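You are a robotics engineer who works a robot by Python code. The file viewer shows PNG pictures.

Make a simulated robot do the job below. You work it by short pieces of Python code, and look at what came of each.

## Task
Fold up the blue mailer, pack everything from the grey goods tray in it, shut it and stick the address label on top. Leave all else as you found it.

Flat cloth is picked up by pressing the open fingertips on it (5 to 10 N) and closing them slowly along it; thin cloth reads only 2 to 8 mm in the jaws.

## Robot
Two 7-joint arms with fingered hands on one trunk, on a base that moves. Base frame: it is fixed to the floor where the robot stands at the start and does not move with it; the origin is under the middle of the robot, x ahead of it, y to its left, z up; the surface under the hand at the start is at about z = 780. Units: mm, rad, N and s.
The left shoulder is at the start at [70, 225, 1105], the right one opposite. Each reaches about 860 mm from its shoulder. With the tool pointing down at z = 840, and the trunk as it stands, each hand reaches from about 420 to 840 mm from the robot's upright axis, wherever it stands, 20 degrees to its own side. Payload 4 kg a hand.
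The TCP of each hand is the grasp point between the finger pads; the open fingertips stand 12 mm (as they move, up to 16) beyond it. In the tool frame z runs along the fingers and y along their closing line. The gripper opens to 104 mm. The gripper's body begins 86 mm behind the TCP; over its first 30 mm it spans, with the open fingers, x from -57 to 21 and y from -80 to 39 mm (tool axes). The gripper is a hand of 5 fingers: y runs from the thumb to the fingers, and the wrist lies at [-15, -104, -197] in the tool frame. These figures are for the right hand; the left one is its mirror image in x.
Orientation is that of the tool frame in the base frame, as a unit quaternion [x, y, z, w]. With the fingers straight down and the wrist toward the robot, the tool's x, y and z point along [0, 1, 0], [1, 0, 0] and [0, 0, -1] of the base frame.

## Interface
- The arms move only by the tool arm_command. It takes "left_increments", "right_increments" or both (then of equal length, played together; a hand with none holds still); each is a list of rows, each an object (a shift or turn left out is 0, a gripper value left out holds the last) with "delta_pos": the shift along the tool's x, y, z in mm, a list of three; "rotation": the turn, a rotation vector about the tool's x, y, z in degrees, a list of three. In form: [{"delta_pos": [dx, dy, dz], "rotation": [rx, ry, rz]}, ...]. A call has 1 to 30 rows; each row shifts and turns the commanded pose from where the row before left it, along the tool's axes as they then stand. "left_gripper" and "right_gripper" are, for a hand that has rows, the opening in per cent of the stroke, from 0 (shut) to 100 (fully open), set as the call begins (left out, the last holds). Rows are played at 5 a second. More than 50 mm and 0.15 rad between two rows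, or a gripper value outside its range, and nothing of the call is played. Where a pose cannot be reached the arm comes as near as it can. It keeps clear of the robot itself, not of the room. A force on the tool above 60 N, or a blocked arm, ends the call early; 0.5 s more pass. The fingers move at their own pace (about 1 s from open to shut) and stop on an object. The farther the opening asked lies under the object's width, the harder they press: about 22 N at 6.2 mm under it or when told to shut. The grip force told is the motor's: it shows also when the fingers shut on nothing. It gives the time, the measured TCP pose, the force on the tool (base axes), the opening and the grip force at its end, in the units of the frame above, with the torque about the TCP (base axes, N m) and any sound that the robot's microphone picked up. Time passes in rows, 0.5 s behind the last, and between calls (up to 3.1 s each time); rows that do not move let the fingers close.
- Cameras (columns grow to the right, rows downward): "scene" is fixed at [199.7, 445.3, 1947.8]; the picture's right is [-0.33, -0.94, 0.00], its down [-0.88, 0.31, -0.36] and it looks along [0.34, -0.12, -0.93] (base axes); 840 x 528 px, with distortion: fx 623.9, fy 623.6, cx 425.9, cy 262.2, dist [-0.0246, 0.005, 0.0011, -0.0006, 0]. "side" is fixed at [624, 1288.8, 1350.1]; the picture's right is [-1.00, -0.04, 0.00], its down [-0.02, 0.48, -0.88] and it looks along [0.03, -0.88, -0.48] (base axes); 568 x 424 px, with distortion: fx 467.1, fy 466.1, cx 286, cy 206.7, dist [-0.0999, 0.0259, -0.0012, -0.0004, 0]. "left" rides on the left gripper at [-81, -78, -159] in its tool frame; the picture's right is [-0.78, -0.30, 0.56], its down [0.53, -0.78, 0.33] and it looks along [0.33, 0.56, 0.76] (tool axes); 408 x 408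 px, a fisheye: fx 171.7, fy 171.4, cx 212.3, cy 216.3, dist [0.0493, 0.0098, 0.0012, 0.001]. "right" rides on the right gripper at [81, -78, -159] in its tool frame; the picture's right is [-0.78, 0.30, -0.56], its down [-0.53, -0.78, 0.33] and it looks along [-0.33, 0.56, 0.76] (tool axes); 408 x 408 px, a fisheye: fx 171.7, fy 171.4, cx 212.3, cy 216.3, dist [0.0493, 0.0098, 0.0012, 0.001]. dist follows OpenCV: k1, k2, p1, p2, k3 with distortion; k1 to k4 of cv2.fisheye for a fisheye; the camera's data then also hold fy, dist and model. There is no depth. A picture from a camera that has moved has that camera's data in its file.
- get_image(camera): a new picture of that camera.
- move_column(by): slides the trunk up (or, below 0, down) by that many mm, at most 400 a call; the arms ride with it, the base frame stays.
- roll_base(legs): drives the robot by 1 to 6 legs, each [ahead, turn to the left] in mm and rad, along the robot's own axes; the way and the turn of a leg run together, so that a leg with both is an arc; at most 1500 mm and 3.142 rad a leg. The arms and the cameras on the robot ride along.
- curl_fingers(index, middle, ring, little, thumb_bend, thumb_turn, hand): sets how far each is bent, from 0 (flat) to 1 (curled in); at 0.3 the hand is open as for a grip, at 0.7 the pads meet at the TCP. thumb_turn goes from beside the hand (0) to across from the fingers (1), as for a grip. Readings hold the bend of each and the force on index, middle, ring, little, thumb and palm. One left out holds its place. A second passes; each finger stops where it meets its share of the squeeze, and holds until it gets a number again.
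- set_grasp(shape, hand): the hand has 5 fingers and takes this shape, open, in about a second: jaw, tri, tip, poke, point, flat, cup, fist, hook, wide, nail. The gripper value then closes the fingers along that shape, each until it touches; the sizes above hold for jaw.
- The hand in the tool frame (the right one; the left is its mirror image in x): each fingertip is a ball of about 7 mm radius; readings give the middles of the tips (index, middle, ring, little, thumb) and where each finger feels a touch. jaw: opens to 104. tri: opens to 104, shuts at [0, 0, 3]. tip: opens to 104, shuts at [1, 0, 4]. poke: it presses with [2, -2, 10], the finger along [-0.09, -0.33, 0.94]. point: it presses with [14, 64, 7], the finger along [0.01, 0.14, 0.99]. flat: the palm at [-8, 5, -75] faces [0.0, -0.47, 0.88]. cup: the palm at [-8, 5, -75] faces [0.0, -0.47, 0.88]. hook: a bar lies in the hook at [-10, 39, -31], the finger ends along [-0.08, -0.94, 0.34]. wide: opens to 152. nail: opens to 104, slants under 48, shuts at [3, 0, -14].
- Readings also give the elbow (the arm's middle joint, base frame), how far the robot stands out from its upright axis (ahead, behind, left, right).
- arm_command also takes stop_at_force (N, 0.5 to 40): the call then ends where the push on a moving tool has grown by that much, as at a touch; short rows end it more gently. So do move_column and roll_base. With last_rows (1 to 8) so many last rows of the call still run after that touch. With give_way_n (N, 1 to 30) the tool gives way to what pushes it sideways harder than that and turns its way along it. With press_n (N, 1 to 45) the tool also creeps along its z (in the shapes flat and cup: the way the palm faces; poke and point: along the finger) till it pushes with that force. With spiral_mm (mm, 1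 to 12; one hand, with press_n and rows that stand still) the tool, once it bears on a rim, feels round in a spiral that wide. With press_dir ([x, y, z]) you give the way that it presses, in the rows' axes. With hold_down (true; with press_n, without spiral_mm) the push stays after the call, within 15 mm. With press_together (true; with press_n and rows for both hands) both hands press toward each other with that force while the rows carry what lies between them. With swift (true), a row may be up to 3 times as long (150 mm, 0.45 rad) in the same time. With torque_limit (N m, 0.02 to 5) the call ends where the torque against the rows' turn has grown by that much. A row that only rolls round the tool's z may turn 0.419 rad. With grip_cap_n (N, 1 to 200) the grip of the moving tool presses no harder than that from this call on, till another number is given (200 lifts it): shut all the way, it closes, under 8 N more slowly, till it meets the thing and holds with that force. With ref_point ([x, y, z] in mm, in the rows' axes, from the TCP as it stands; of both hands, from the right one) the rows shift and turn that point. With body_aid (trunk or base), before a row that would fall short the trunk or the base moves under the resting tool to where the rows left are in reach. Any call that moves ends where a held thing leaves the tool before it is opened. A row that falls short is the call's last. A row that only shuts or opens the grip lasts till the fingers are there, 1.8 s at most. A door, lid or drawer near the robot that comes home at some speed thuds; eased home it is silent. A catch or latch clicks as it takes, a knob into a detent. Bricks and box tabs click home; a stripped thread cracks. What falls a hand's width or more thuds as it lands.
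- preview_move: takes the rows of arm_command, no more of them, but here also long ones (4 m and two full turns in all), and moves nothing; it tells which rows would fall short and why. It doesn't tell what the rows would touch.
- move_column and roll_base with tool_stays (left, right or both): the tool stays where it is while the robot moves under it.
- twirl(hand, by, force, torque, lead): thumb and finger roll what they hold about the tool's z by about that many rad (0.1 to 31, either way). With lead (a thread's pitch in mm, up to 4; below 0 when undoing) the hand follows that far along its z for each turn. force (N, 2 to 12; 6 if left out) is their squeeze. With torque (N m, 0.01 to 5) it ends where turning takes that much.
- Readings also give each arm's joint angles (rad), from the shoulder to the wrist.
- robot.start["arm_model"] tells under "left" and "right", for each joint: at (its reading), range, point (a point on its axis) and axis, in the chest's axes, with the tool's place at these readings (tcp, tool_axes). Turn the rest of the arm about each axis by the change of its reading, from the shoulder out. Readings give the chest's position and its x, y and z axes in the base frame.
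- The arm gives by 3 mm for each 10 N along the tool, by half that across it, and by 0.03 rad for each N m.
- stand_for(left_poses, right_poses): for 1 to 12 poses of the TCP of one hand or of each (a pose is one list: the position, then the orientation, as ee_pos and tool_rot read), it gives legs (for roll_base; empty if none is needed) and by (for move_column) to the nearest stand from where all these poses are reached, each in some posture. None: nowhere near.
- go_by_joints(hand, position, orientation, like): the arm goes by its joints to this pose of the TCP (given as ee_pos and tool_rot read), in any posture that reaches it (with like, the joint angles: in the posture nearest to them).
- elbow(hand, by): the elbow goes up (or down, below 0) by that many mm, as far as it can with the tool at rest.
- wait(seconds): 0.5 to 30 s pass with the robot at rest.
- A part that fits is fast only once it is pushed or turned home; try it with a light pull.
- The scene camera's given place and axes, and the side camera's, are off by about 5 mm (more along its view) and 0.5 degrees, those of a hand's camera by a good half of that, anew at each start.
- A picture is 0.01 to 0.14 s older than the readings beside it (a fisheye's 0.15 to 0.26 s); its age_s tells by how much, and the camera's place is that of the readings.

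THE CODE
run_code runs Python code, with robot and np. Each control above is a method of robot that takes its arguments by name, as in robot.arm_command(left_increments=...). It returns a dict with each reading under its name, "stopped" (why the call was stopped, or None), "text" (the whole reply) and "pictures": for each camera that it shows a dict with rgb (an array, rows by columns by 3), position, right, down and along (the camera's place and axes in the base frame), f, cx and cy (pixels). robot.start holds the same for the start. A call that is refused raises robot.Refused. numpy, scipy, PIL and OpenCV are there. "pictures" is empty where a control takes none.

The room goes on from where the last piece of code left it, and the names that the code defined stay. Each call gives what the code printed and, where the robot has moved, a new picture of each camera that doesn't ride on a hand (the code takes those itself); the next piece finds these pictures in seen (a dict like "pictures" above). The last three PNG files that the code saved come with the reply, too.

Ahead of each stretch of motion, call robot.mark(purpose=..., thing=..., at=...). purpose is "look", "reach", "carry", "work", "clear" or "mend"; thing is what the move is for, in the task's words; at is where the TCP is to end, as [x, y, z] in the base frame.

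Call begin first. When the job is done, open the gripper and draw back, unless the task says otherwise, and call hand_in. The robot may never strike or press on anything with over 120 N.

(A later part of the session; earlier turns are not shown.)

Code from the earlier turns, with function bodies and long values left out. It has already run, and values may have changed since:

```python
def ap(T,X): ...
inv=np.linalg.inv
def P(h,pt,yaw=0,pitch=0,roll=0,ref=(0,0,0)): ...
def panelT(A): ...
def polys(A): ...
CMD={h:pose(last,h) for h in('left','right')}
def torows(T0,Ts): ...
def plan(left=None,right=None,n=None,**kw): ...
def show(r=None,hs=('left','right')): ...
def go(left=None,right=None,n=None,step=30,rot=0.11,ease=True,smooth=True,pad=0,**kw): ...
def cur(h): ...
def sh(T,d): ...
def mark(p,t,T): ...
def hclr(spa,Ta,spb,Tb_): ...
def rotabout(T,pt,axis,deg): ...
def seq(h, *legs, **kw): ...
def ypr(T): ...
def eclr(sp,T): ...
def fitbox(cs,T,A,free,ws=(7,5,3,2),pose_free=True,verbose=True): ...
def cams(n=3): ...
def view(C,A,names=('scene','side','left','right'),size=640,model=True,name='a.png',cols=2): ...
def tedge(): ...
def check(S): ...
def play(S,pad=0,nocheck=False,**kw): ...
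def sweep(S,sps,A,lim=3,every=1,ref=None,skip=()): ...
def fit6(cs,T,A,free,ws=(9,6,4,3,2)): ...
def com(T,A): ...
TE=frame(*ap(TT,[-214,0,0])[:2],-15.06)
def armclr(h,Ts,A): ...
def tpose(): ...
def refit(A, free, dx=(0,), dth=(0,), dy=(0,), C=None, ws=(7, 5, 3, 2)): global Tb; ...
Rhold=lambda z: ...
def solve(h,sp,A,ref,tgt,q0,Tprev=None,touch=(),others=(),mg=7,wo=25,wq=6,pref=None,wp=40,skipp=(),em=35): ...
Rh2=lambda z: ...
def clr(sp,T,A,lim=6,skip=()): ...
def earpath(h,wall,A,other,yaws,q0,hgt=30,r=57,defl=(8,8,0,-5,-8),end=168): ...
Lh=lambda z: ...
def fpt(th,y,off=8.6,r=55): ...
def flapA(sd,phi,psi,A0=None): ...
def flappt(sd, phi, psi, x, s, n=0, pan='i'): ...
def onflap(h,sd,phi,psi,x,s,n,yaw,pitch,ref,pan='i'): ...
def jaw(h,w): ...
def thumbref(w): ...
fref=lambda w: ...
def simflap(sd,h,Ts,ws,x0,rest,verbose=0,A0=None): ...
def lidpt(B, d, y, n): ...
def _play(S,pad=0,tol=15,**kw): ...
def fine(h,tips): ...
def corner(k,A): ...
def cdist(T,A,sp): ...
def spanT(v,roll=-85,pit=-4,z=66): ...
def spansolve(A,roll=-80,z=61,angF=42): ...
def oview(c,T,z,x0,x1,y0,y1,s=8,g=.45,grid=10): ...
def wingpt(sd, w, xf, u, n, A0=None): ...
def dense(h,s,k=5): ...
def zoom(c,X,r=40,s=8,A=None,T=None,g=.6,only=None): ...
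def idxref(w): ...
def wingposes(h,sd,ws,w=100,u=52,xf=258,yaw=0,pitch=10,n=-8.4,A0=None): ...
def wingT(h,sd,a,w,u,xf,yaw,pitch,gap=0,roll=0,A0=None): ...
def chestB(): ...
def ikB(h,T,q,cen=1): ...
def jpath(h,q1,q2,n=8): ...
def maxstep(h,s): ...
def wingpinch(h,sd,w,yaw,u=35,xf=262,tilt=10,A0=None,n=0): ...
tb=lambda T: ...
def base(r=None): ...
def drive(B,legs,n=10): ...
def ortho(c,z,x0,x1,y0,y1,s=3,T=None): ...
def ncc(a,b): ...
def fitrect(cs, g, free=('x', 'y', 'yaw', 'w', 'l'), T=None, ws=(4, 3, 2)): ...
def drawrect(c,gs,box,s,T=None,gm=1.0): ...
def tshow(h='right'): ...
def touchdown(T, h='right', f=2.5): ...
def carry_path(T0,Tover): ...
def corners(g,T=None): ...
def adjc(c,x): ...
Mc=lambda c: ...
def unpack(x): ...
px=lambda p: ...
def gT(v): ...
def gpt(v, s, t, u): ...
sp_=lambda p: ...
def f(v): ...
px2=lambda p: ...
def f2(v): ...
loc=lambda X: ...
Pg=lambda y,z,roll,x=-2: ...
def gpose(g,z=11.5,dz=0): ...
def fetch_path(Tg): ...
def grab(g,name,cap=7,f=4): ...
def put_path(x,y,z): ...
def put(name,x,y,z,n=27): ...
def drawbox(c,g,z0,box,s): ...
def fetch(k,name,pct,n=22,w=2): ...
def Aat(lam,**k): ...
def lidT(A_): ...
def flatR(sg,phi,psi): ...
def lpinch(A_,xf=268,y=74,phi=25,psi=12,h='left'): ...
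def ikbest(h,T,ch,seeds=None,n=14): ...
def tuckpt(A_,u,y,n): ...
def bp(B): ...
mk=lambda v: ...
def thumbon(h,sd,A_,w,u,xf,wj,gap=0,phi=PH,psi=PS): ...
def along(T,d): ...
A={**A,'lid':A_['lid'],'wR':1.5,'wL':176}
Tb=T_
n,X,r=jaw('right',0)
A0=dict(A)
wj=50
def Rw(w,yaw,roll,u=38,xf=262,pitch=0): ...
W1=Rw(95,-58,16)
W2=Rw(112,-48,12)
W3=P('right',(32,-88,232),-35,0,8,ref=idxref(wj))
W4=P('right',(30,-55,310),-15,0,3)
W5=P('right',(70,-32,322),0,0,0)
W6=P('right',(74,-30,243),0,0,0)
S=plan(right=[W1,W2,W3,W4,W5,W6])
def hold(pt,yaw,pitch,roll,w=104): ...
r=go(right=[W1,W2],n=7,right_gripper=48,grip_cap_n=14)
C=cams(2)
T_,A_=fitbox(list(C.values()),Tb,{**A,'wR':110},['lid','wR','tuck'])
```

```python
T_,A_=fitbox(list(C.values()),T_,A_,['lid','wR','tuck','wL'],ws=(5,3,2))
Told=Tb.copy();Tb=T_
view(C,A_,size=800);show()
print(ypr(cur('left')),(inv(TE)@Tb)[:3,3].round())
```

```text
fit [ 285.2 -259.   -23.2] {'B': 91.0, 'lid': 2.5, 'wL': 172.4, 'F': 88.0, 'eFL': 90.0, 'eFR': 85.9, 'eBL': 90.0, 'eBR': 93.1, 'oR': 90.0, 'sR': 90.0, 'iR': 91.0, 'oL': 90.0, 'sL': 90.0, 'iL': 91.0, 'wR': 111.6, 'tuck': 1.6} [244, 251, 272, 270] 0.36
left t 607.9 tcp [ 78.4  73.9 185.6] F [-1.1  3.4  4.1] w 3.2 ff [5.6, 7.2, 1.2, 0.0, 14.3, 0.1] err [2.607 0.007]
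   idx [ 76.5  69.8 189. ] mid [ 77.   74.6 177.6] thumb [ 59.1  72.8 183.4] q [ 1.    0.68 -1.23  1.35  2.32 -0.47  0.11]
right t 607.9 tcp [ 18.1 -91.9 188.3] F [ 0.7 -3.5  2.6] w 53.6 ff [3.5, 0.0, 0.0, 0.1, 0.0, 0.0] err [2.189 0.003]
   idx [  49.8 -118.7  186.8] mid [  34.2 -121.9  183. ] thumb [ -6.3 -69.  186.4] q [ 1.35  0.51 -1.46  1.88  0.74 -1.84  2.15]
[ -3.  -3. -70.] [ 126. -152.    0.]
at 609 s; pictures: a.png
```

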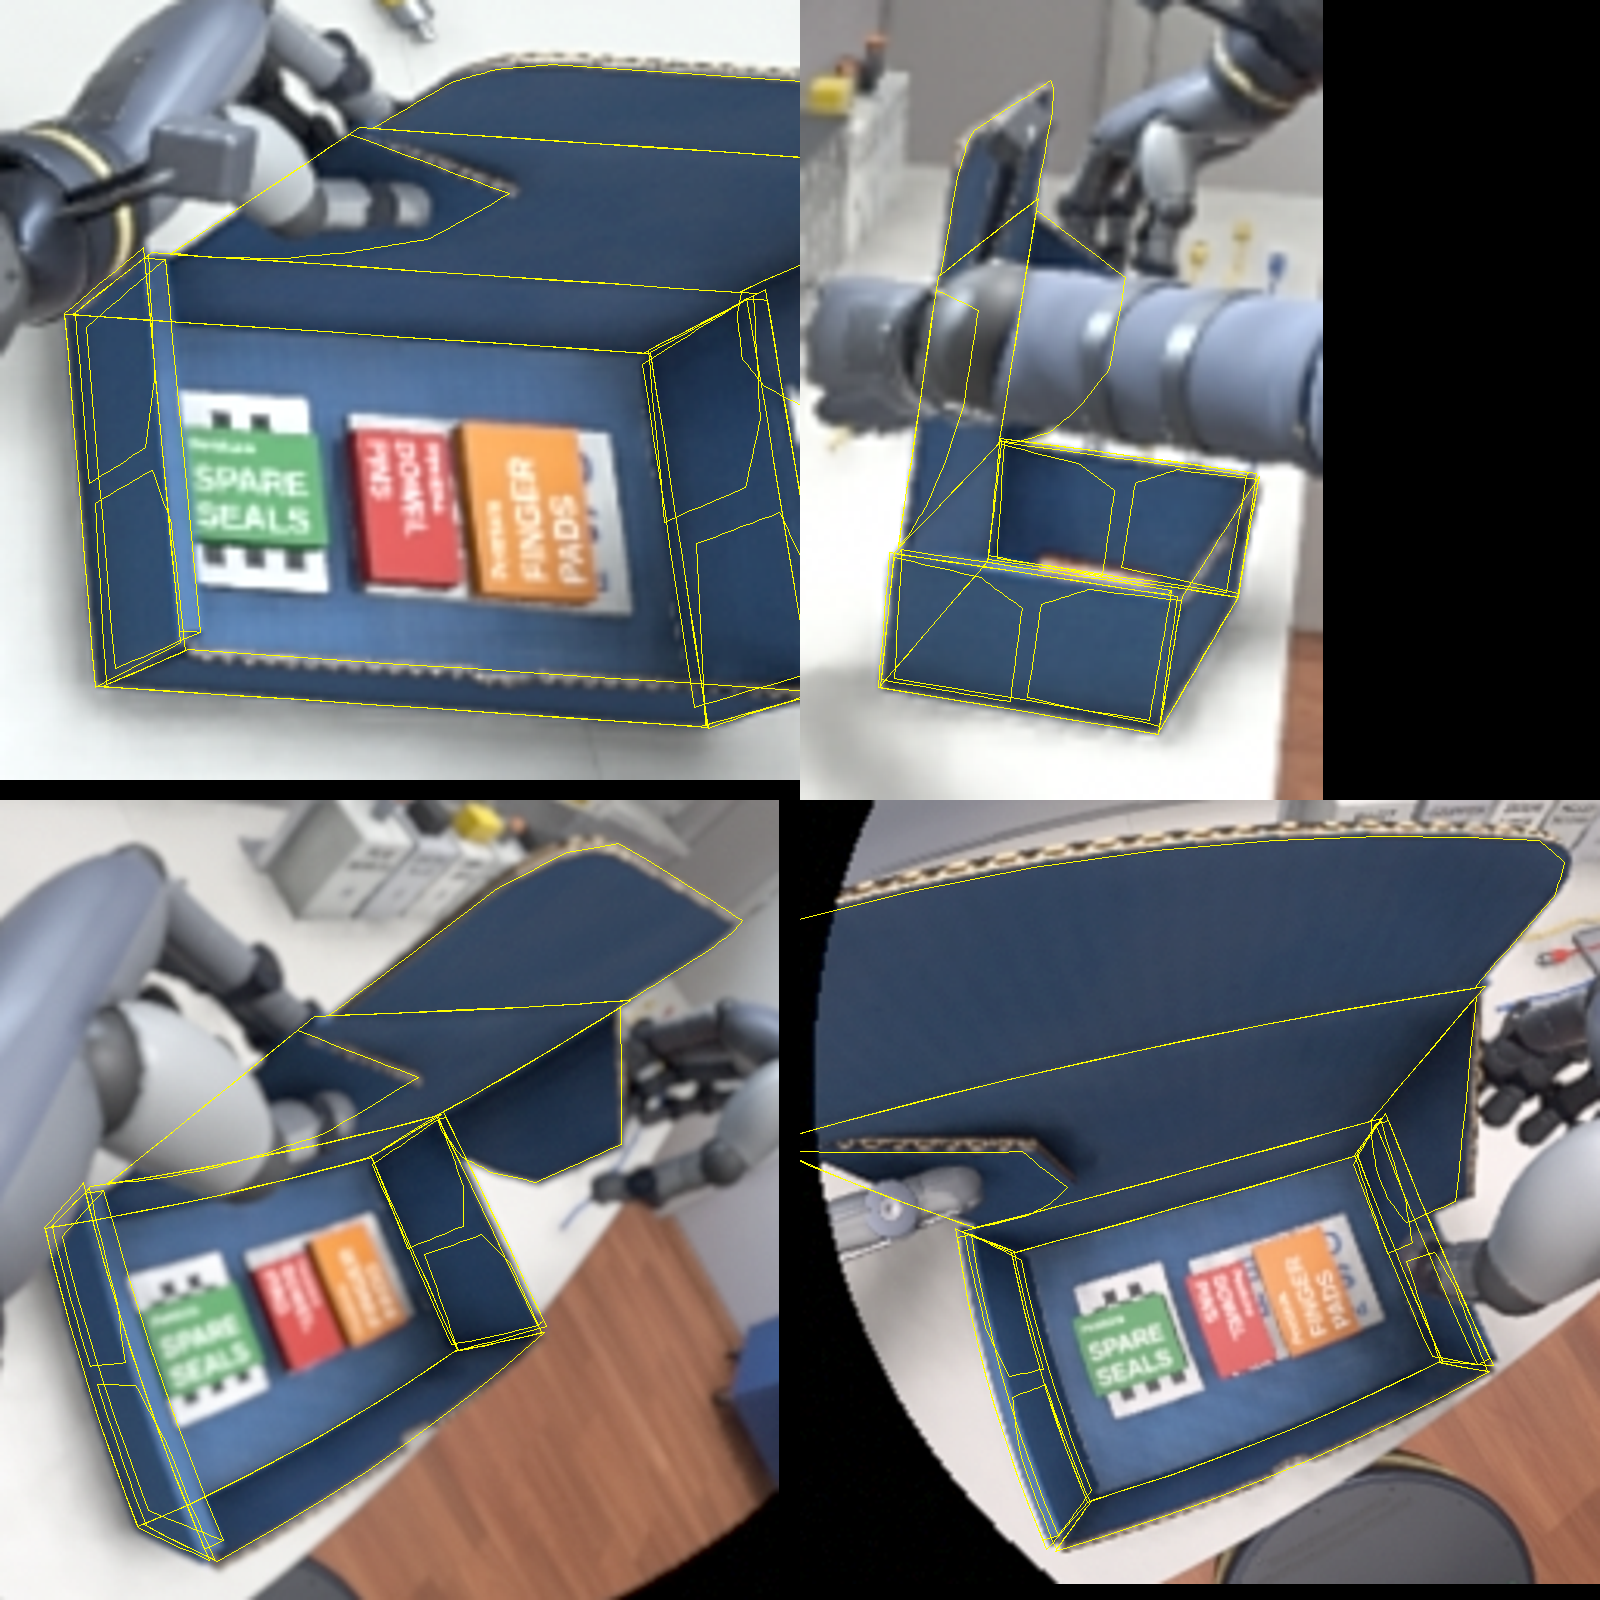

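```python
A={**A_,'wL':176,'wR':56}
c0=cur('right');print(c0[:3,3].round(),ypr(c0))
Wa=sh(c0,(3,-16,18));Wb=P('right',c0[:3,3]+[2,-16,52],-38,0,10)
Wc=P('right',(12,-75,292),-20,0,4);Wd=P('right',(48,-42,328),-5,0,0)
pc=tuckpt(A,14,-30,0);print(pc)
def tpinch(th,lag,u=14,y=-30,A0=None):
    A0=A0 or A;lam=A0['B']+A0['lid']-90
    return P('right',tuckpt({**A0,'tuck':th},u,y,0),0,th+lam+lag,0,ref=(2,-1,3.5))
We=P('right',(63,-31,312),0,0,0);Wf=tpinch(A['tuck'],0);print(Wf[:3,3])
S=plan(right=[Wa,Wb,Wc,Wd,We,Wf]);print(len(S['right']),check(S))
sweep(S,{'right':jaw('right',52)},lambda i:{**A,'wR':[105,90,70][i] if i<3 else 56},lim=8)
S2={'right':[Tb@tpinch(t,l) for t,l in((2,0),(2,16),(20,18),(40,18),(60,18),(70,18))]}
print(robot.preview_move(right_increments=torows(CMD['right'],[Tb@Wc,Tb@We]+S2['right']))['text'][:300])
for (t,l),T in zip(((2,0),(2,16),(20,18),(40,18),(60,18),(70,18)),S2['right']):
    T=inv(Tb)@T;print(t,T[:3,3].round(),clr(jaw('right',0),T,{**A,'tuck':t},8),eclr(jaw('right',0),T),hclr(jaw('right',0),T,jaw('left',4),cur('left')))
print(armclr('right',[Tb@Wc,Tb@We]+S2['right'],A))
```

```text
[ 17. -90. 187.] [-44.  -0.  12.]
[ 65.74563741 -30.         242.55299105]
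[ 66.43054844 -32.         246.12802908]
13 (True, 'every row is in reach')
0 ('right', [19.0, -101.0, 195.0], {'idx3/wR': 4.9}, (181, 'ring3'))
1 ('right', [20.0, -106.0, 206.0], {'idx3/wR': 5.4}, (192, 'ring3'))
2 ('right', [20.0, -107.0, 226.0], {'idx3/wR': 2.9}, (213, 'mid3'))
4 ('right', [16.0, -94.0, 267.0], {'idx2/tuck': 0.9, 'idx3/tuck': 1.4}, (255, 'mid3'))
5 ('right', [12.0, -79.0, 286.0], {'idx2/tuck': -0.7, 'idx3/tuck': -0.2, 'mid2/tuck': 4.4, 'mid3/tuck': 4.9}, (274, 'mid3'))
6 ('right', [19.0, -65.0, 308.0], {'idx3/tuck': 0.9, 'mid3/tuck': 3.0}, (297, 'mid3'))
every row is in reach
right fingertips at the last pose, as now bent (base frame): [[325.0, -303.0, 1045.0], [317.0, -318.0, 1046.0], [307.0, -332.0, 1046.0], [290.0, -340.0, 1048.0], [321.0, -309.0, 981.0]]
2 [ 66. -32. 246.] {'idx3/lid': 7.1, 'mid3/lid': 6.9, 'th3/lid': 7.8, 'idx3/tuck': -0.7, 'mid3/tuck': -0.7, 'ring3/tuck': 1.3, 'lit3/tuck': 2.3, 'th1/tuck': 5.9, 'th2/tuck': 2.1, 'th3/tuck': -0.7} (235, 'th3') (93, 'idx3', 'idx3')
2 [ 65. -32. 246.] {'th3/lid': 5.9, 'idx1/tuck': 1.5, 'idx2/tuck': 4.3, 'idx3/tuck': -0.9, 'mid3/tuck': -0.8, 'ring1/tuck': 7.0, 'ring3/tuck': 0.2, 'lit1/tuck': -2.8, 'lit2/tuck': -0.6, 'lit3/tuck': -2.5, 'th2/tuck': 7.9, 'th3/tuck': -0.9} (233, 'th3') (94, 'idx3', 'idx3')
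20 [ 60. -32. 245.] {'th3/lid': 5.6, 'idx1/tuck': -0.3, 'idx2/tuck': 3.6, 'idx3/tuck': -0.9, 'mid1/tuck': 7.2, 'mid3/tuck': -0.8, 'ring1/tuck': 5.1, 'ring3/tuck': 0.1, 'lit1/tuck': -4.6, 'lit2/tuck': -2.5, 'lit3/tuck': -3.2, 'th3/tuck': -1.0} (230, 'th3') (96, 'idx3', 'idx3')
40 [ 55. -32. 241.] {'th3/lid': 5.6, 'idx1/tuck': -0.3, 'idx2/tuck': 3.6, 'idx3/tuck': -0.9, 'mid1/tuck': 7.2, 'mid3/tuck': -0.8, 'ring1/tuck': 5.1, 'ring3/tuck': 0.1, 'lit1/tuck': -4.6, 'lit2/tuck': -2.5, 'lit3/tuck': -3.2, 'th3/tuck': -1.0} (201, 'wrist') (97, 'idx3', 'idx3')
60 [ 51. -32. 236.] {'th3/lid': 5.6, 'idx1/tuck': -0.3, 'idx2/tuck': 3.6, 'idx3/tuck': -0.9, 'mid1/tuck': 7.2, 'mid3/tuck': -0.8, 'ring1/tuck': 5.1, 'ring3/tuck': 0.1, 'lit1/tuck': -4.6, 'lit2/tuck': -2.5, 'lit3/tuck': -3.2, 'th3/tuck': -1.0} (120, 'wrist') (96, 'th3', 'idx3')
70 [ 50. -32. 233.] {'th3/lid': 5.3, 'idx1/tuck': -0.3, 'idx2/tuck': 3.6, 'idx3/tuck': -0.9, 'mid1/tuck': 7.2, 'mid3/tuck': -0.8, 'ring1/tuck': 5.1, 'ring3/tuck': 0.1, 'lit1/tuck': -4.6, 'lit2/tuck': -2.5, 'lit3/tuck': -3.2, 'th3/tuck': -1.0} (80, 'wrist') (95, 'th3', 'idx3')
[195, 180, 135, 147, 163, 144, 88, 54]
at 609 s; pictures: scene, side
```

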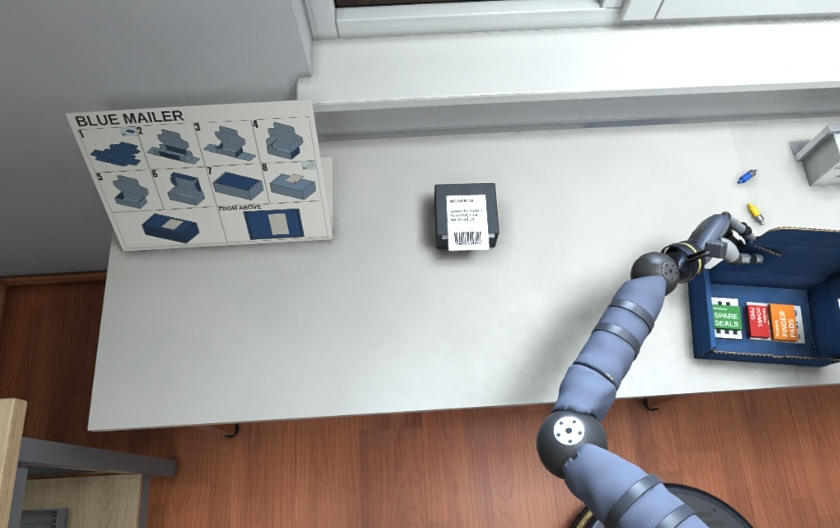

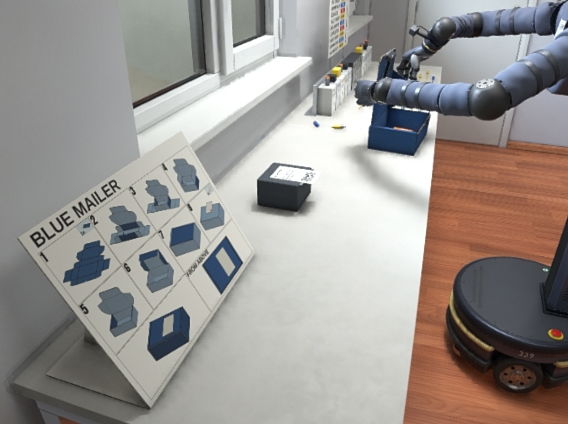

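```python
Wa=sh(c0,(1,-16,18));Wb=P('right',c0[:3,3]+[-4,-17,52],-40,0,10)
Wc=P('right',(2,-82,298),-24,0,4);Wd=P('right',(38,-48,332),-8,0,0);We=P('right',(62,-33,308),0,0,0)
S=plan(right=[Wa,Wb,Wc,Wd,We,Wf],n=16);print(len(S['right']),check(S))
sweep(S,{'right':jaw('right',54)},lambda i:{**A,'wR':[105,90,75,60][i] if i<4 else 56},lim=10)
ok=all(min([v for k,v in clr(jaw('right',54),inv(Tb)@T,A,20).items() if 'wR' not in k] or [20])>5 for T in S['right']);print(ok)
if ok:
    mark('reach','blue mailer tuck flap',Wf)
    play(S);show()
    C=cams(2);T_,A_=fitbox(list(C.values()),Tb,A,['lid','wR','tuck']);Tb=T_;A=A_;view(C,A,size=700);show()
```

```text
16 (True, 'every row is in reach')
0 ('right', [18.0, -99.0, 193.0], {'idx2/wR': 9.0, 'idx3/wR': 3.9}, (180, 'ring3'))
1 ('right', [19.0, -106.0, 202.0], {'idx3/wR': 5.3}, (188, 'ring3'))
2 ('right', [17.0, -107.0, 214.0], {'idx3/wR': -0.0, 'mid3/wR': 8.9}, (201, 'mid3'))
3 ('right', [14.0, -108.0, 233.0], {'idx3/wR': 9.7}, (219, 'mid3'))
True
  | left_touch: [[-6.8, -5.5, 3.1], [6.8, -4.9, 3.2], [27.7, -5.6, 0.9], -, [-0.1, -13.0, 3.3]]
left t 612.4 tcp [ 79.3  72.  183.1] F [0.3 0.7 3.1] w 3.2 ff [4.1, 6.9, 3.4, 0.1, 13.1, 0.0] err [2.092e+00 1.000e-03]
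   idx [ 77.2  67.1 187.4] mid [ 78.4  71.4 174.6] thumb [ 60.4  70.8 182.9] q [ 1.02  0.68 -1.23  1.36  2.32 -0.47  0.12]
right t 612.4 tcp [ 65.7 -31.9 246.2] F [-0.1  0.1  0.3] w 50.4 ff [0.1, 0.0, 0.0, 0.0, 0.0, 0.0] err [0.776 0.004]
   idx [ 97.4 -24.8 244.5] mid [ 98.2 -43.1 246. ] thumb [ 32.4 -32.9 241.6] q [ 1.57  0.45 -1.53  1.72  0.86 -1.44  1.37]
fit [ 284.2 -260.1  -23.2] {'B': 91.0, 'lid': 1.7, 'wL': 176.0, 'F': 88.0, 'eFL': 90.0, 'eFR': 85.9, 'eBL': 90.0, 'eBR': 93.1, 'oR': 90.0, 'sR': 90.0, 'iR': 91.0, 'oL': 90.0, 'sL': 90.0, 'iL': 91.0, 'wR': 52.4, 'tuck': 3.1} [240, 251, 277, 259] 0.45
left t 612.4 tcp [ 79.8  73.5 183.1] F [0.3 0.7 3.1] w 3.2 ff [4.1, 6.9, 3.4, 0.1, 13.1, 0.0] err [2.092e+00 1.000e-03]
   idx [ 77.7  68.6 187.4] mid [ 78.9  72.9 174.6] thumb [ 60.8  72.2 182.9] q [ 1.02  0.68 -1.23  1.36  2.32 -0.47  0.12]
right t 612.4 tcp [ 66.1 -30.5 246.2] F [-0.1  0.1  0.3] w 50.4 ff [0.1, 0.0, 0.0, 0.0, 0.0, 0.0] err [0.776 0.004]
   idx [ 97.9 -23.3 244.5] mid [ 98.7 -41.6 246. ] thumb [ 32.9 -31.5 241.6] q [ 1.57  0.45 -1.53  1.72  0.86 -1.44  1.37]
at 612 s; pictures: scene, side, a.png
```

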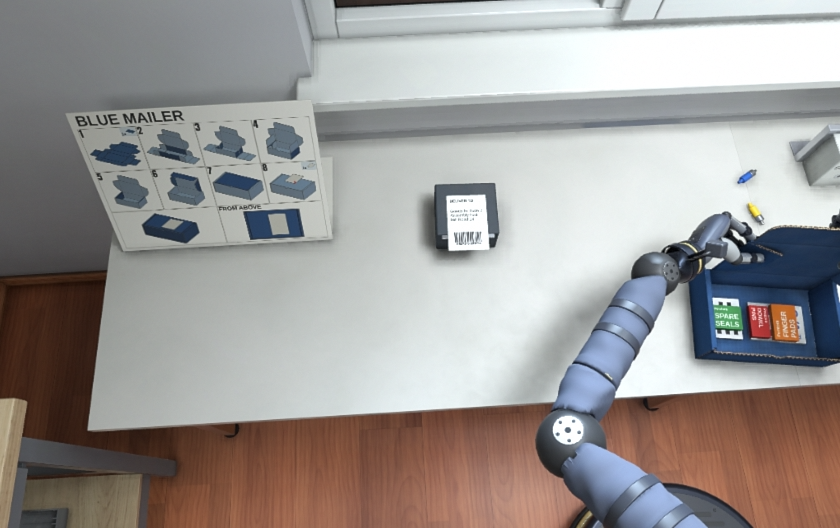

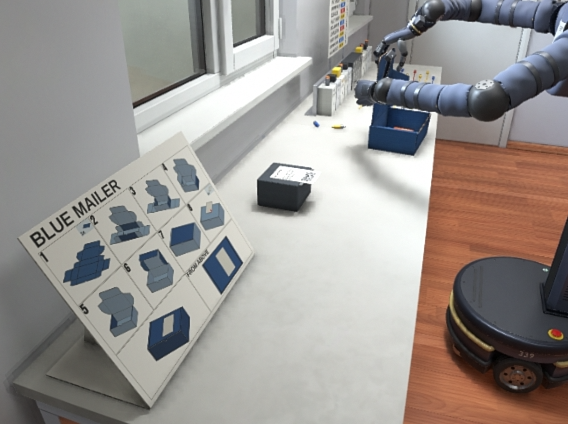

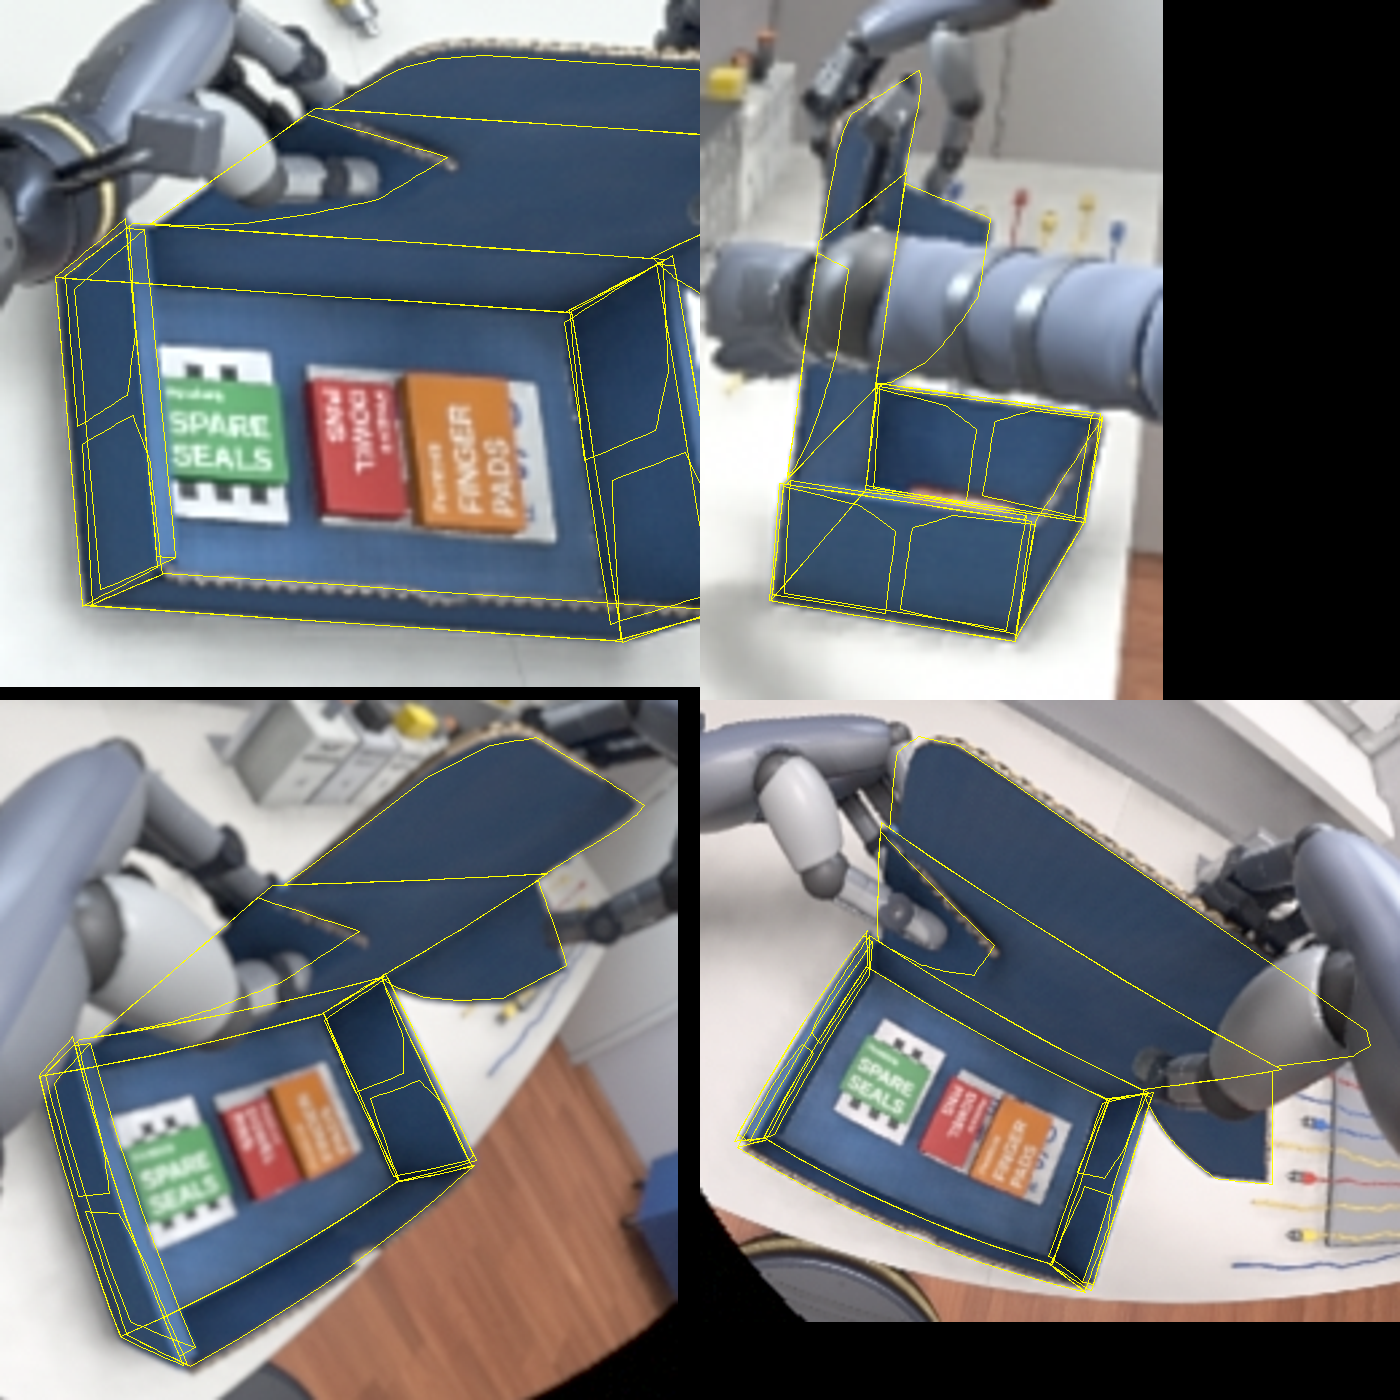

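```python
A['tuck']=2
def tp(th,lag,dz=0): return sh(tpinch(th,lag),(0,0,dz))
mark('work','blue mailer tuck flap',tp(35,16))
s=seq('right',([tp(2,8)],9),([tp(2,15,-1),tp(12,17,-1.5),tp(24,17,-1.5),tp(35,17,-1.5)],10))
print(maxstep('right',s))
play({'right':s},right_gripper=0,grip_cap_n=12);show()
C=cams(2);T_,A_=fitbox(list(C.values()),Tb,{**A,'tuck':33},['lid','wR','tuck']);Tb=T_;view(C,A_,size=700);show()
```

```text
[1.978 0.111]
  | left_touch: [[-6.2, -6.2, 3.4], [7.7, -5.5, 3.5], [27.1, -5.3, -0.2], -, [0.4, -13.6, 3.2]]
  | right_touch: [[4.7, 1.2, 1.5], [-11.5, 1.4, 1.5], [-26.1, 1.0, -1.7], [-49.3, 17.4, -50.5], [0.1, -2.8, 3.7]]
left t 616.6 tcp [ 78.1  72.6 184.7] F [-0.8  1.1  3.3] w 2.7 ff [3.6, 6.8, 3.1, 0.1, 13.8, 0.0] err [1.244 0.003]
   idx [ 75.9  67.7 189. ] mid [ 77.2  72.  176.2] thumb [ 58.7  72.2 183.3] q [ 1.01  0.68 -1.23  1.35  2.32 -0.47  0.11]
right t 616.6 tcp [ 56.3 -32.  242.7] F [-1.   0.   1.8] w 1.0 ff [6.7, 1.4, 1.6, 2.8, 12.4, 0.0] err [2.473 0.011]
   idx [ 63.5 -26.1 244.9] mid [ 63.7 -42.4 246.7] thumb [ 54.5 -32.2 234.6] q [ 1.42  0.44 -1.9   1.98 -0.29 -1.68  1.87]
fit [ 284.2 -261.7  -23.8] {'B': 91.0, 'lid': 2.4, 'wL': 176.0, 'F': 88.0, 'eFL': 90.0, 'eFR': 85.9, 'eBL': 90.0, 'eBR': 93.1, 'oR': 90.0, 'sR': 90.0, 'iR': 91.0, 'oL': 90.0, 'sL': 90.0, 'iL': 91.0, 'wR': 54.7, 'tuck': 34.1} [225, 234, 266, 173] 0.37
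left t 616.6 tcp [ 76.6  74.9 184.7] F [-0.8  1.1  3.3] w 2.7 ff [3.6, 6.8, 3.1, 0.1, 13.8, 0.0] err [1.244 0.003]
   idx [ 74.5  70.  189. ] mid [ 75.7  74.3 176.2] thumb [ 57.3  74.3 183.3] q [ 1.01  0.68 -1.23  1.35  2.32 -0.47  0.11]
right t 616.6 tcp [ 56.  -29.9 242.7] F [-1.   0.   1.8] w 1.0 ff [6.7, 1.4, 1.6, 2.8, 12.4, 0.0] err [2.473 0.011]
   idx [ 63.1 -23.9 244.9] mid [ 63.5 -40.2 246.7] thumb [ 54.3 -30.2 234.6] q [ 1.42  0.44 -1.9   1.98 -0.29 -1.68  1.87]
at 617 s; pictures: scene, side, a.png
```

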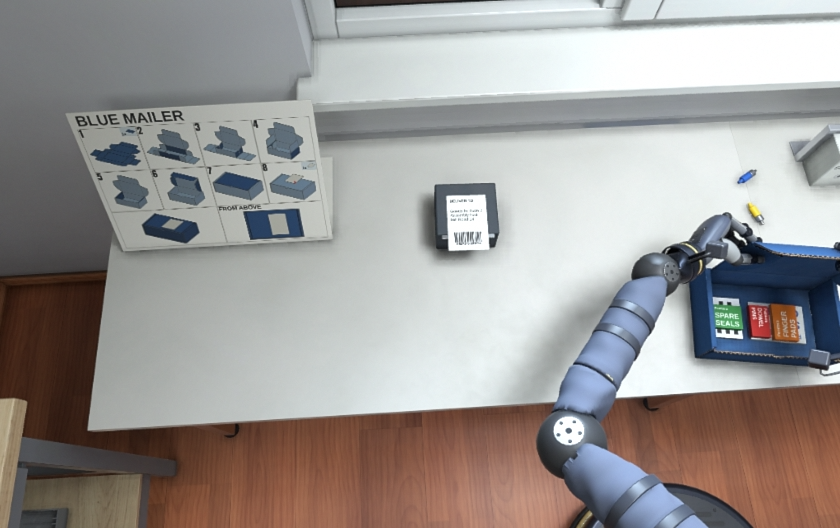

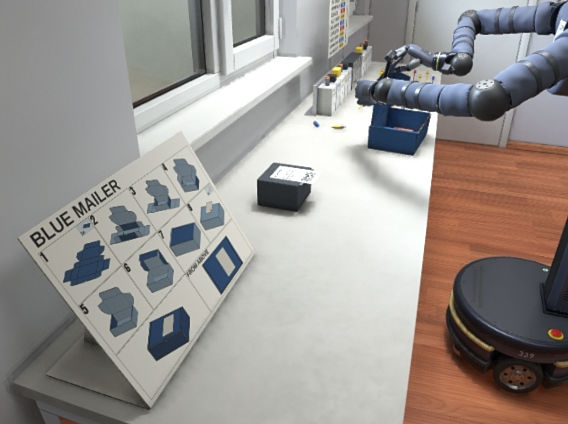

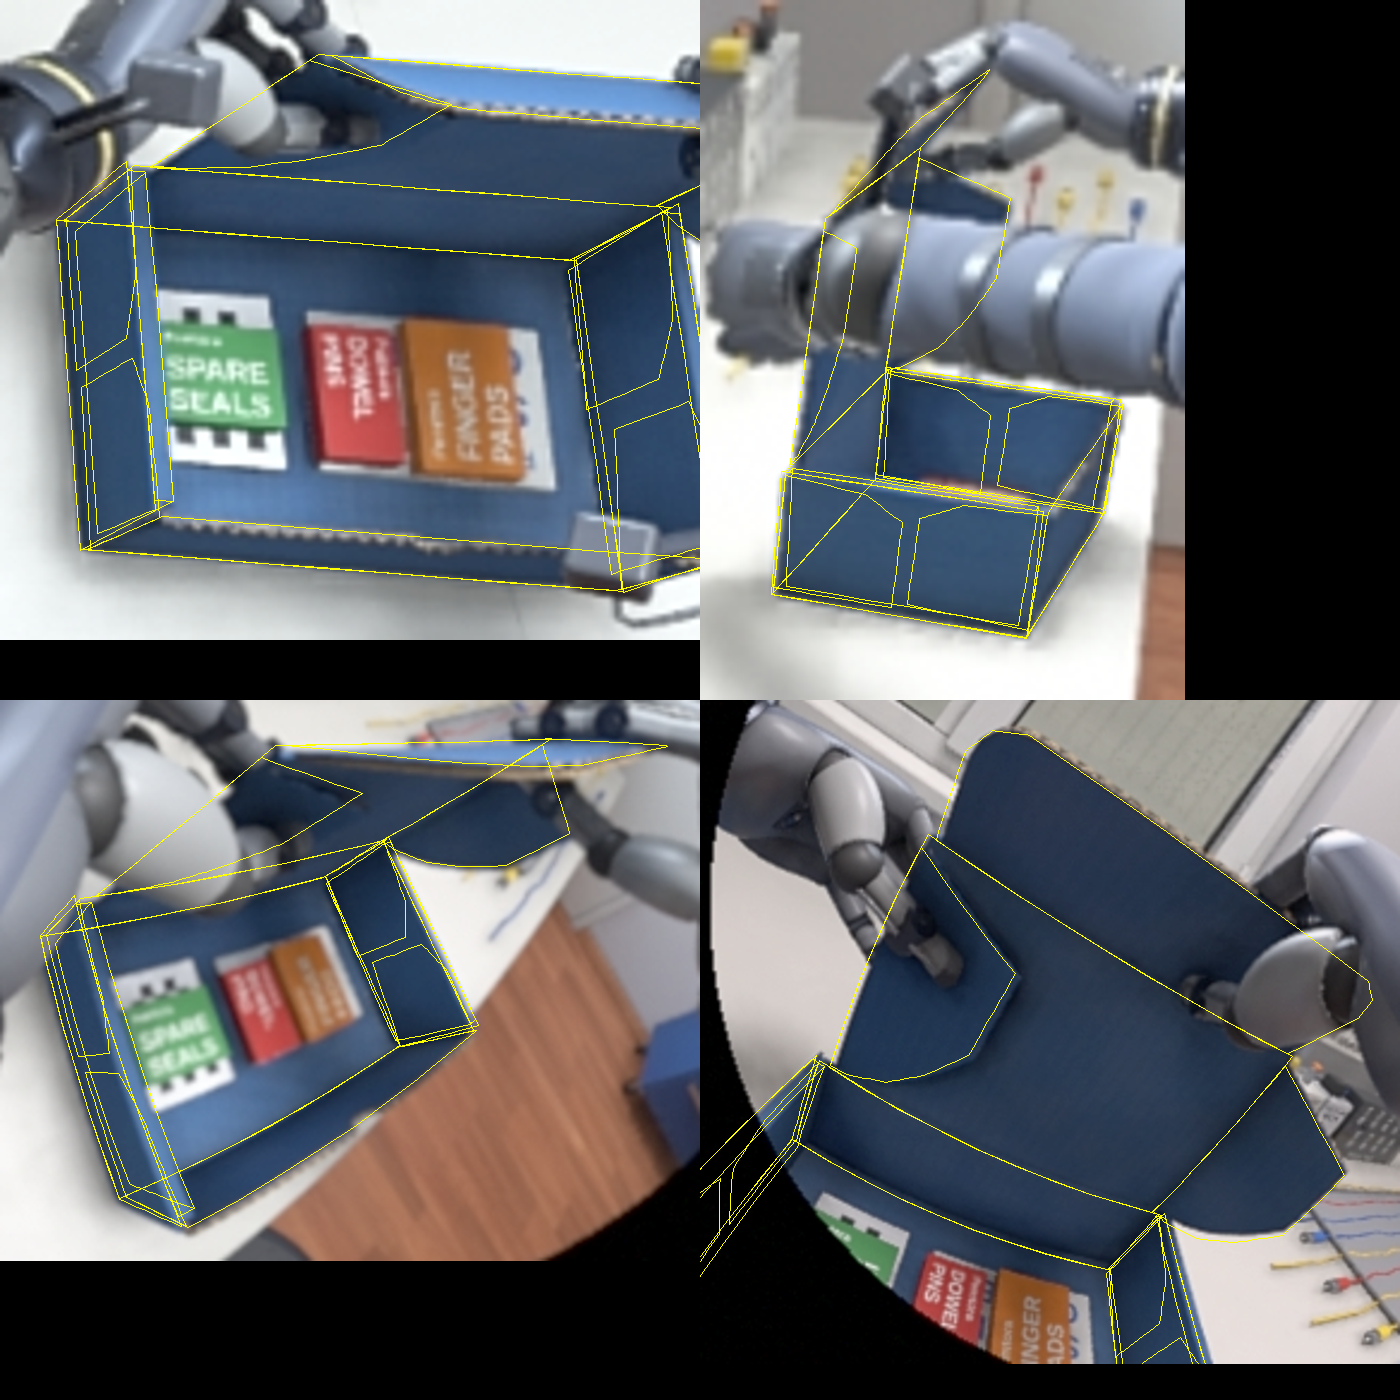

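```python
A={**A_}
cr=tuckpt(A,0,-30,0);c0=cur('right');print(cr,ypr(c0))
Wt=[rotabout(c0,cr,(0,-1,0),a) for a in (11,22,33)]
print([ (T[:3,3].round(),ypr(T)) for T in Wt])
S=plan(right=Wt,n=7);print(check(S),armclr('right',S['right'],A))
mark('work','blue mailer tuck flap',Wt[-1])
play(S);show()
C=cams(2);T_,A_=fitbox(list(C.values()),Tb,{**A,'tuck':67},['lid','wR','tuck']);Tb=T_;view(C,A_,size=700);show()
```

```text
[ 67.25148246 -30.         228.62417056] [ 1. 55.  0.]
[(array([ 56., -30., 239.]), array([ 1., 66., -0.])), (array([ 54., -30., 237.]), array([ 1., 77., -0.])), (array([ 53., -30., 234.]), array([ 1., 88., -0.]))]
(True, 'every row is in reach') [134, 136, 133, 109, 88, 74, 66]
  | left_touch: [[-6.4, -5.8, 2.9], [11.7, -4.9, 4.2], [27.0, -4.9, 0.7], -, [-0.4, -13.9, 3.4]]
  | right_touch: [[5.7, 0.6, 2.4], [-11.3, 1.2, 2.0], [-26.7, 1.6, -0.7], [-49.1, 17.0, -49.5], [-0.3, -3.2, 4.4]]
left t 618.3 tcp [ 76.9  75.2 185. ] F [-0.4  1.7  3.4] w 1.0 ff [4.1, 5.7, 3.2, 0.1, 13.7, 0.0] err [1.369 0.003]
   idx [ 74.8  70.2 189.3] mid [ 76.2  76.4 173.4] thumb [ 57.5  74.5 183.6] q [ 1.01  0.68 -1.23  1.35  2.32 -0.47  0.11]
right t 618.3 tcp [ 50.7 -29.1 233.2] F [-1.1 -1.5  0.1] w 1.1 ff [6.5, 1.5, 1.7, 2.4, 12.2, 0.0] err [2.294 0.008]
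   idx [ 55.4 -23.1 238.9] mid [ 54.8 -39.4 240.6] thumb [ 53.6 -29.3 225.5] q [ 1.14  0.37 -1.95  1.66 -1.06 -1.81  1.96]
fit [ 284.1 -261.3  -23.8] {'B': 91.0, 'lid': 2.3, 'wL': 176.0, 'F': 88.0, 'eFL': 90.0, 'eFR': 85.9, 'eBL': 90.0, 'eBR': 93.1, 'oR': 90.0, 'sR': 90.0, 'iR': 91.0, 'oL': 90.0, 'sL': 90.0, 'iL': 91.0, 'wR': 41.0, 'tuck': 66.4} [191, 235, 238, 105] 0.34
left t 618.3 tcp [ 77.2  74.8 185. ] F [-0.4  1.7  3.4] w 1.0 ff [4.1, 5.7, 3.2, 0.1, 13.7, 0.0] err [1.369 0.003]
   idx [ 75.1  69.9 189.3] mid [ 76.5  76.  173.4] thumb [ 57.9  74.2 183.6] q [ 1.01  0.68 -1.23  1.35  2.32 -0.47  0.11]
right t 618.3 tcp [ 50.9 -29.5 233.2] F [-1.1 -1.5  0.1] w 1.1 ff [6.5, 1.5, 1.7, 2.4, 12.2, 0.0] err [2.294 0.008]
   idx [ 55.7 -23.5 238.9] mid [ 55.  -39.8 240.6] thumb [ 53.9 -29.7 225.5] q [ 1.14  0.37 -1.95  1.66 -1.06 -1.81  1.96]
at 618 s; pictures: scene, side, a.png
```

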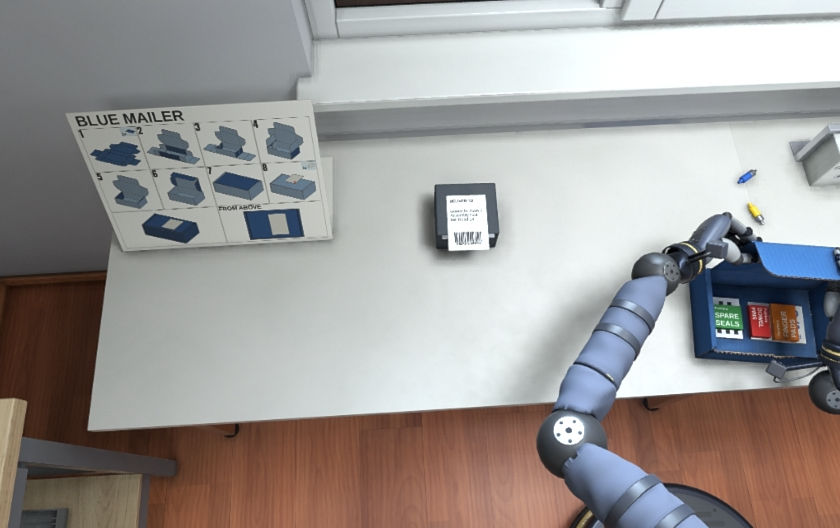

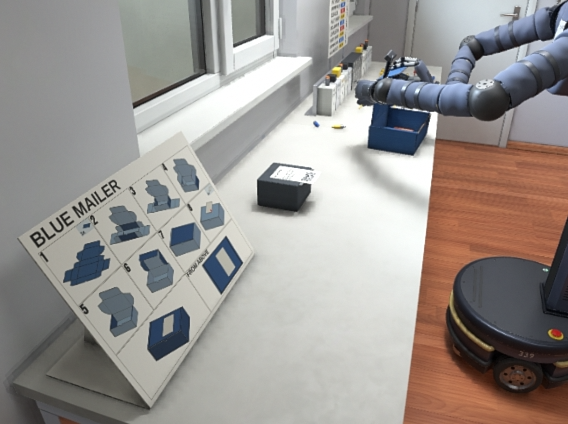

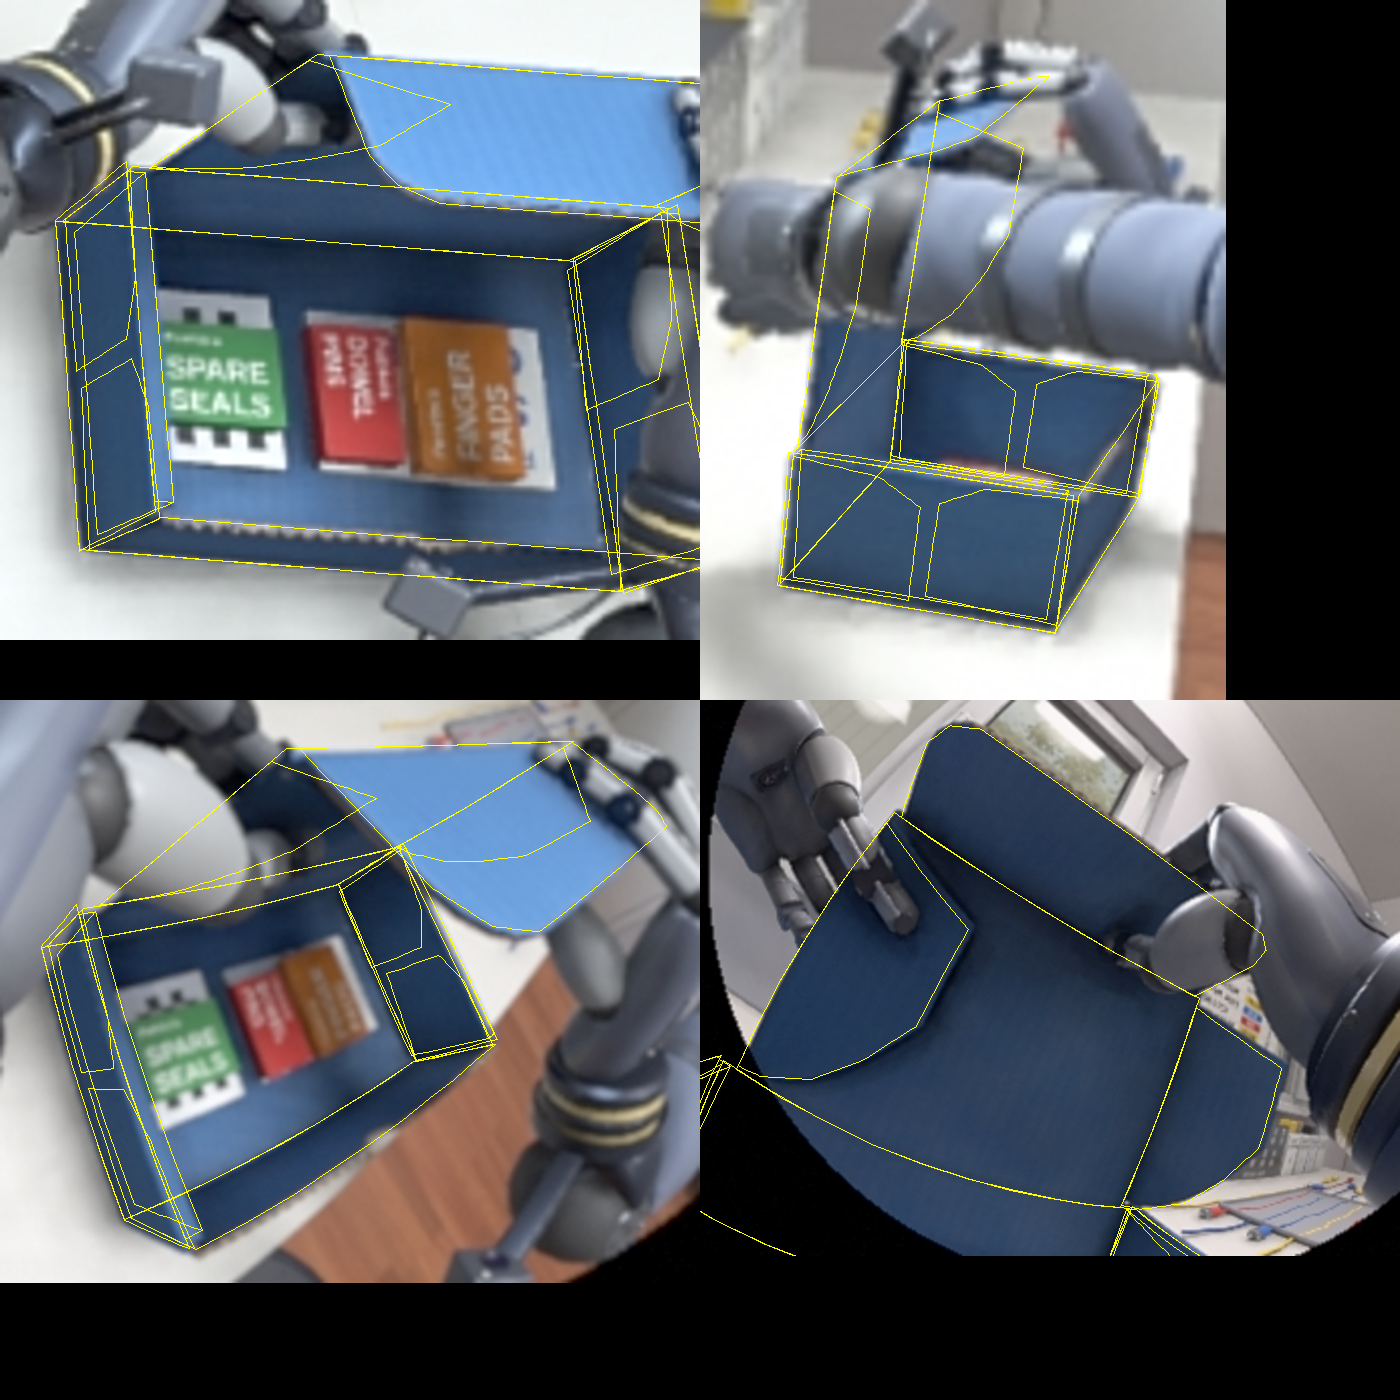

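```python
A={**A_,'wR':52}
def holdw(w,A_,u=46,xf=260,gap=0,yaw=10,pitch=38,roll=10,wj=0): return P('right',wingpt('R',w,xf,u,-8.6-gap,A_),yaw,pitch,roll,ref=idxref(wj))
R1=tpinch(52,14,u=16,y=-32);R2=tpinch(37,5,u=24,y=-62);R3=tpinch(34,2,u=28,y=-120)
R4=P('right',(40,-178,232),6,38,5);R5=P('right',(36,-182,192),10,38,10)
R6=holdw(50,A,u=48,gap=10);R7=holdw(70,A);R8=holdw(97,A)
print([T[:3,3].round() for T in (R1,R2,R3,R4,R5,R6,R7,R8)])
S=plan(right=[R1,R2,R3,R4,R5]);print(len(S['right']),check(S))
n=len(S['right'])
sweep(S,{'right':jaw('right',32)},lambda i:{**A,'wR':45,'tuck':min(66,max(33,ypr(inv(Tb)@S['right'][i])[1]-25))},lim=8)
print('--')
for T,w in((R5,41),(R5,55),(R6,41),(R6,55),(R7,70),(R8,97)): print(w,clr(jaw('right',0),T,{**A,'wR':w,'tuck':33},9),eclr(jaw('right',0),T))
lam0=A['B']+A['lid']-90;hp=ap(panelT(A)['lid'],[155,0,1.4]);print('hinge',hp,lam0)
cl=cur('left')
def Lat(lam): return rotabout(cl,hp,(0,-1,0),lam-lam0)
for lam in (10,20,30,40,48):
    A_=Aat(lam,wR=97,tuck=33);T=holdw(97,A_)
    print(lam,T[:3,3].round(),clr(jaw('right',0),T,A_,9),'| L',{k:v for k,v in clr(jaw('left',4),Lat(lam),A_,12).items() if 'lid' not in k and 'wL' not in k},eclr(jaw('left',4),Lat(lam)))
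```

```text
[array([ 51., -34., 240.]), array([ 50., -64., 250.]), array([  49., -122.,  254.]), array([  40., -178.,  232.]), array([  36., -182.,  192.]), array([  39., -163.,  180.]), array([  23., -141.,  179.]), array([  17., -120.,  179.])]
15 (True, 'every row is in reach')
0 ('right', [53.0, -30.0, 235.0], {'th3/lid': 6.1, 'idx1/tuck': 1.6, 'ring1/tuck': 6.8, 'lit1/tuck': -1.5, 'lit2/tuck': 1.9}, (104, 'wrist'))
1 ('right', [53.0, -31.0, 236.0], {'th3/lid': 7.4, 'idx1/tuck': 2.6, 'ring1/tuck': 7.7, 'lit1/tuck': -0.5, 'lit2/tuck': 2.7}, (115, 'wrist'))
2 ('right', [52.0, -31.0, 237.0], {'idx1/tuck': 2.6, 'ring1/tuck': 7.6, 'lit1/tuck': -0.6, 'lit2/tuck': 2.0}, (131, 'wrist'))
3 ('right', [52.0, -32.0, 238.0], {'idx1/tuck': 2.8, 'ring1/tuck': 7.5, 'lit1/tuck': -0.3, 'lit2/tuck': 1.4, 'lit3/tuck': 7.9}, (151, 'wrist'))
4 ('right', [51.0, -34.0, 240.0], {'idx1/tuck': 3.4, 'ring1/tuck': 7.8, 'lit1/tuck': 0.4, 'lit2/tuck': 0.9, 'lit3/tuck': 6.9}, (176, 'wrist'))
5 ('right', [51.0, -39.0, 243.0], {'idx1/tuck': 3.8, 'lit1/tuck': 0.5, 'lit2/tuck': 1.0, 'lit3/tuck': 5.9}, (205, 'wrist'))
6 ('right', [51.0, -49.0, 247.0], {'lit1/tuck': 6.7, 'lit2/tuck': 6.3}, (218, 'th3'))
--
41 {} (177, 'th3')
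55 {} (177, 'th3')
41 {'idx2/wR': 3.7, 'idx3/wR': 2.5, 'th2/wR': -0.1, 'th3/wR': -6.2} (166, 'th3')
55 {'th2/wR': 7.1, 'th3/wR': 8.1} (166, 'th3')
70 {'idx2/wR': 2.0, 'idx3/wR': 0.2, 'th2/wR': 2.5, 'th3/wR': 1.0} (165, 'th3')
97 {'idx2/wR': 1.9, 'idx3/wR': 0.2, 'th3/wR': 7.6} (164, 'th3')
hinge [76.1474385   0.         78.88819637] 3.299999999999997
10 [   5. -120.  172.] {'idx2/wR': 1.7, 'idx3/wR': 0.2, 'th3/wR': 7.7} | L {} (142, 'lit3')
20 [ -10. -120.  160.] {'idx2/wR': 1.3, 'idx3/wR': 0.2, 'th3/wR': 7.8} | L {} (142, 'lit3')
30 [ -23. -120.  144.] {'idx2/wR': 0.9, 'idx3/wR': 0.2, 'th3/wR': 7.9} | L {} (136, 'wrist')
40 [ -34. -120.  127.] {'idx1/wR': 5.8, 'idx2/wR': 0.6, 'idx3/wR': 0.2, 'th3/wR': 7.9} | L {} (108, 'wrist')
48 [ -40. -120.  112.] {'idx1/wR': 3.3, 'idx2/wR': 0.3, 'idx3/wR': 0.2, 'th3/wR': 7.9} | L {} (85, 'wrist')
at 618 s; pictures: scene, side
```

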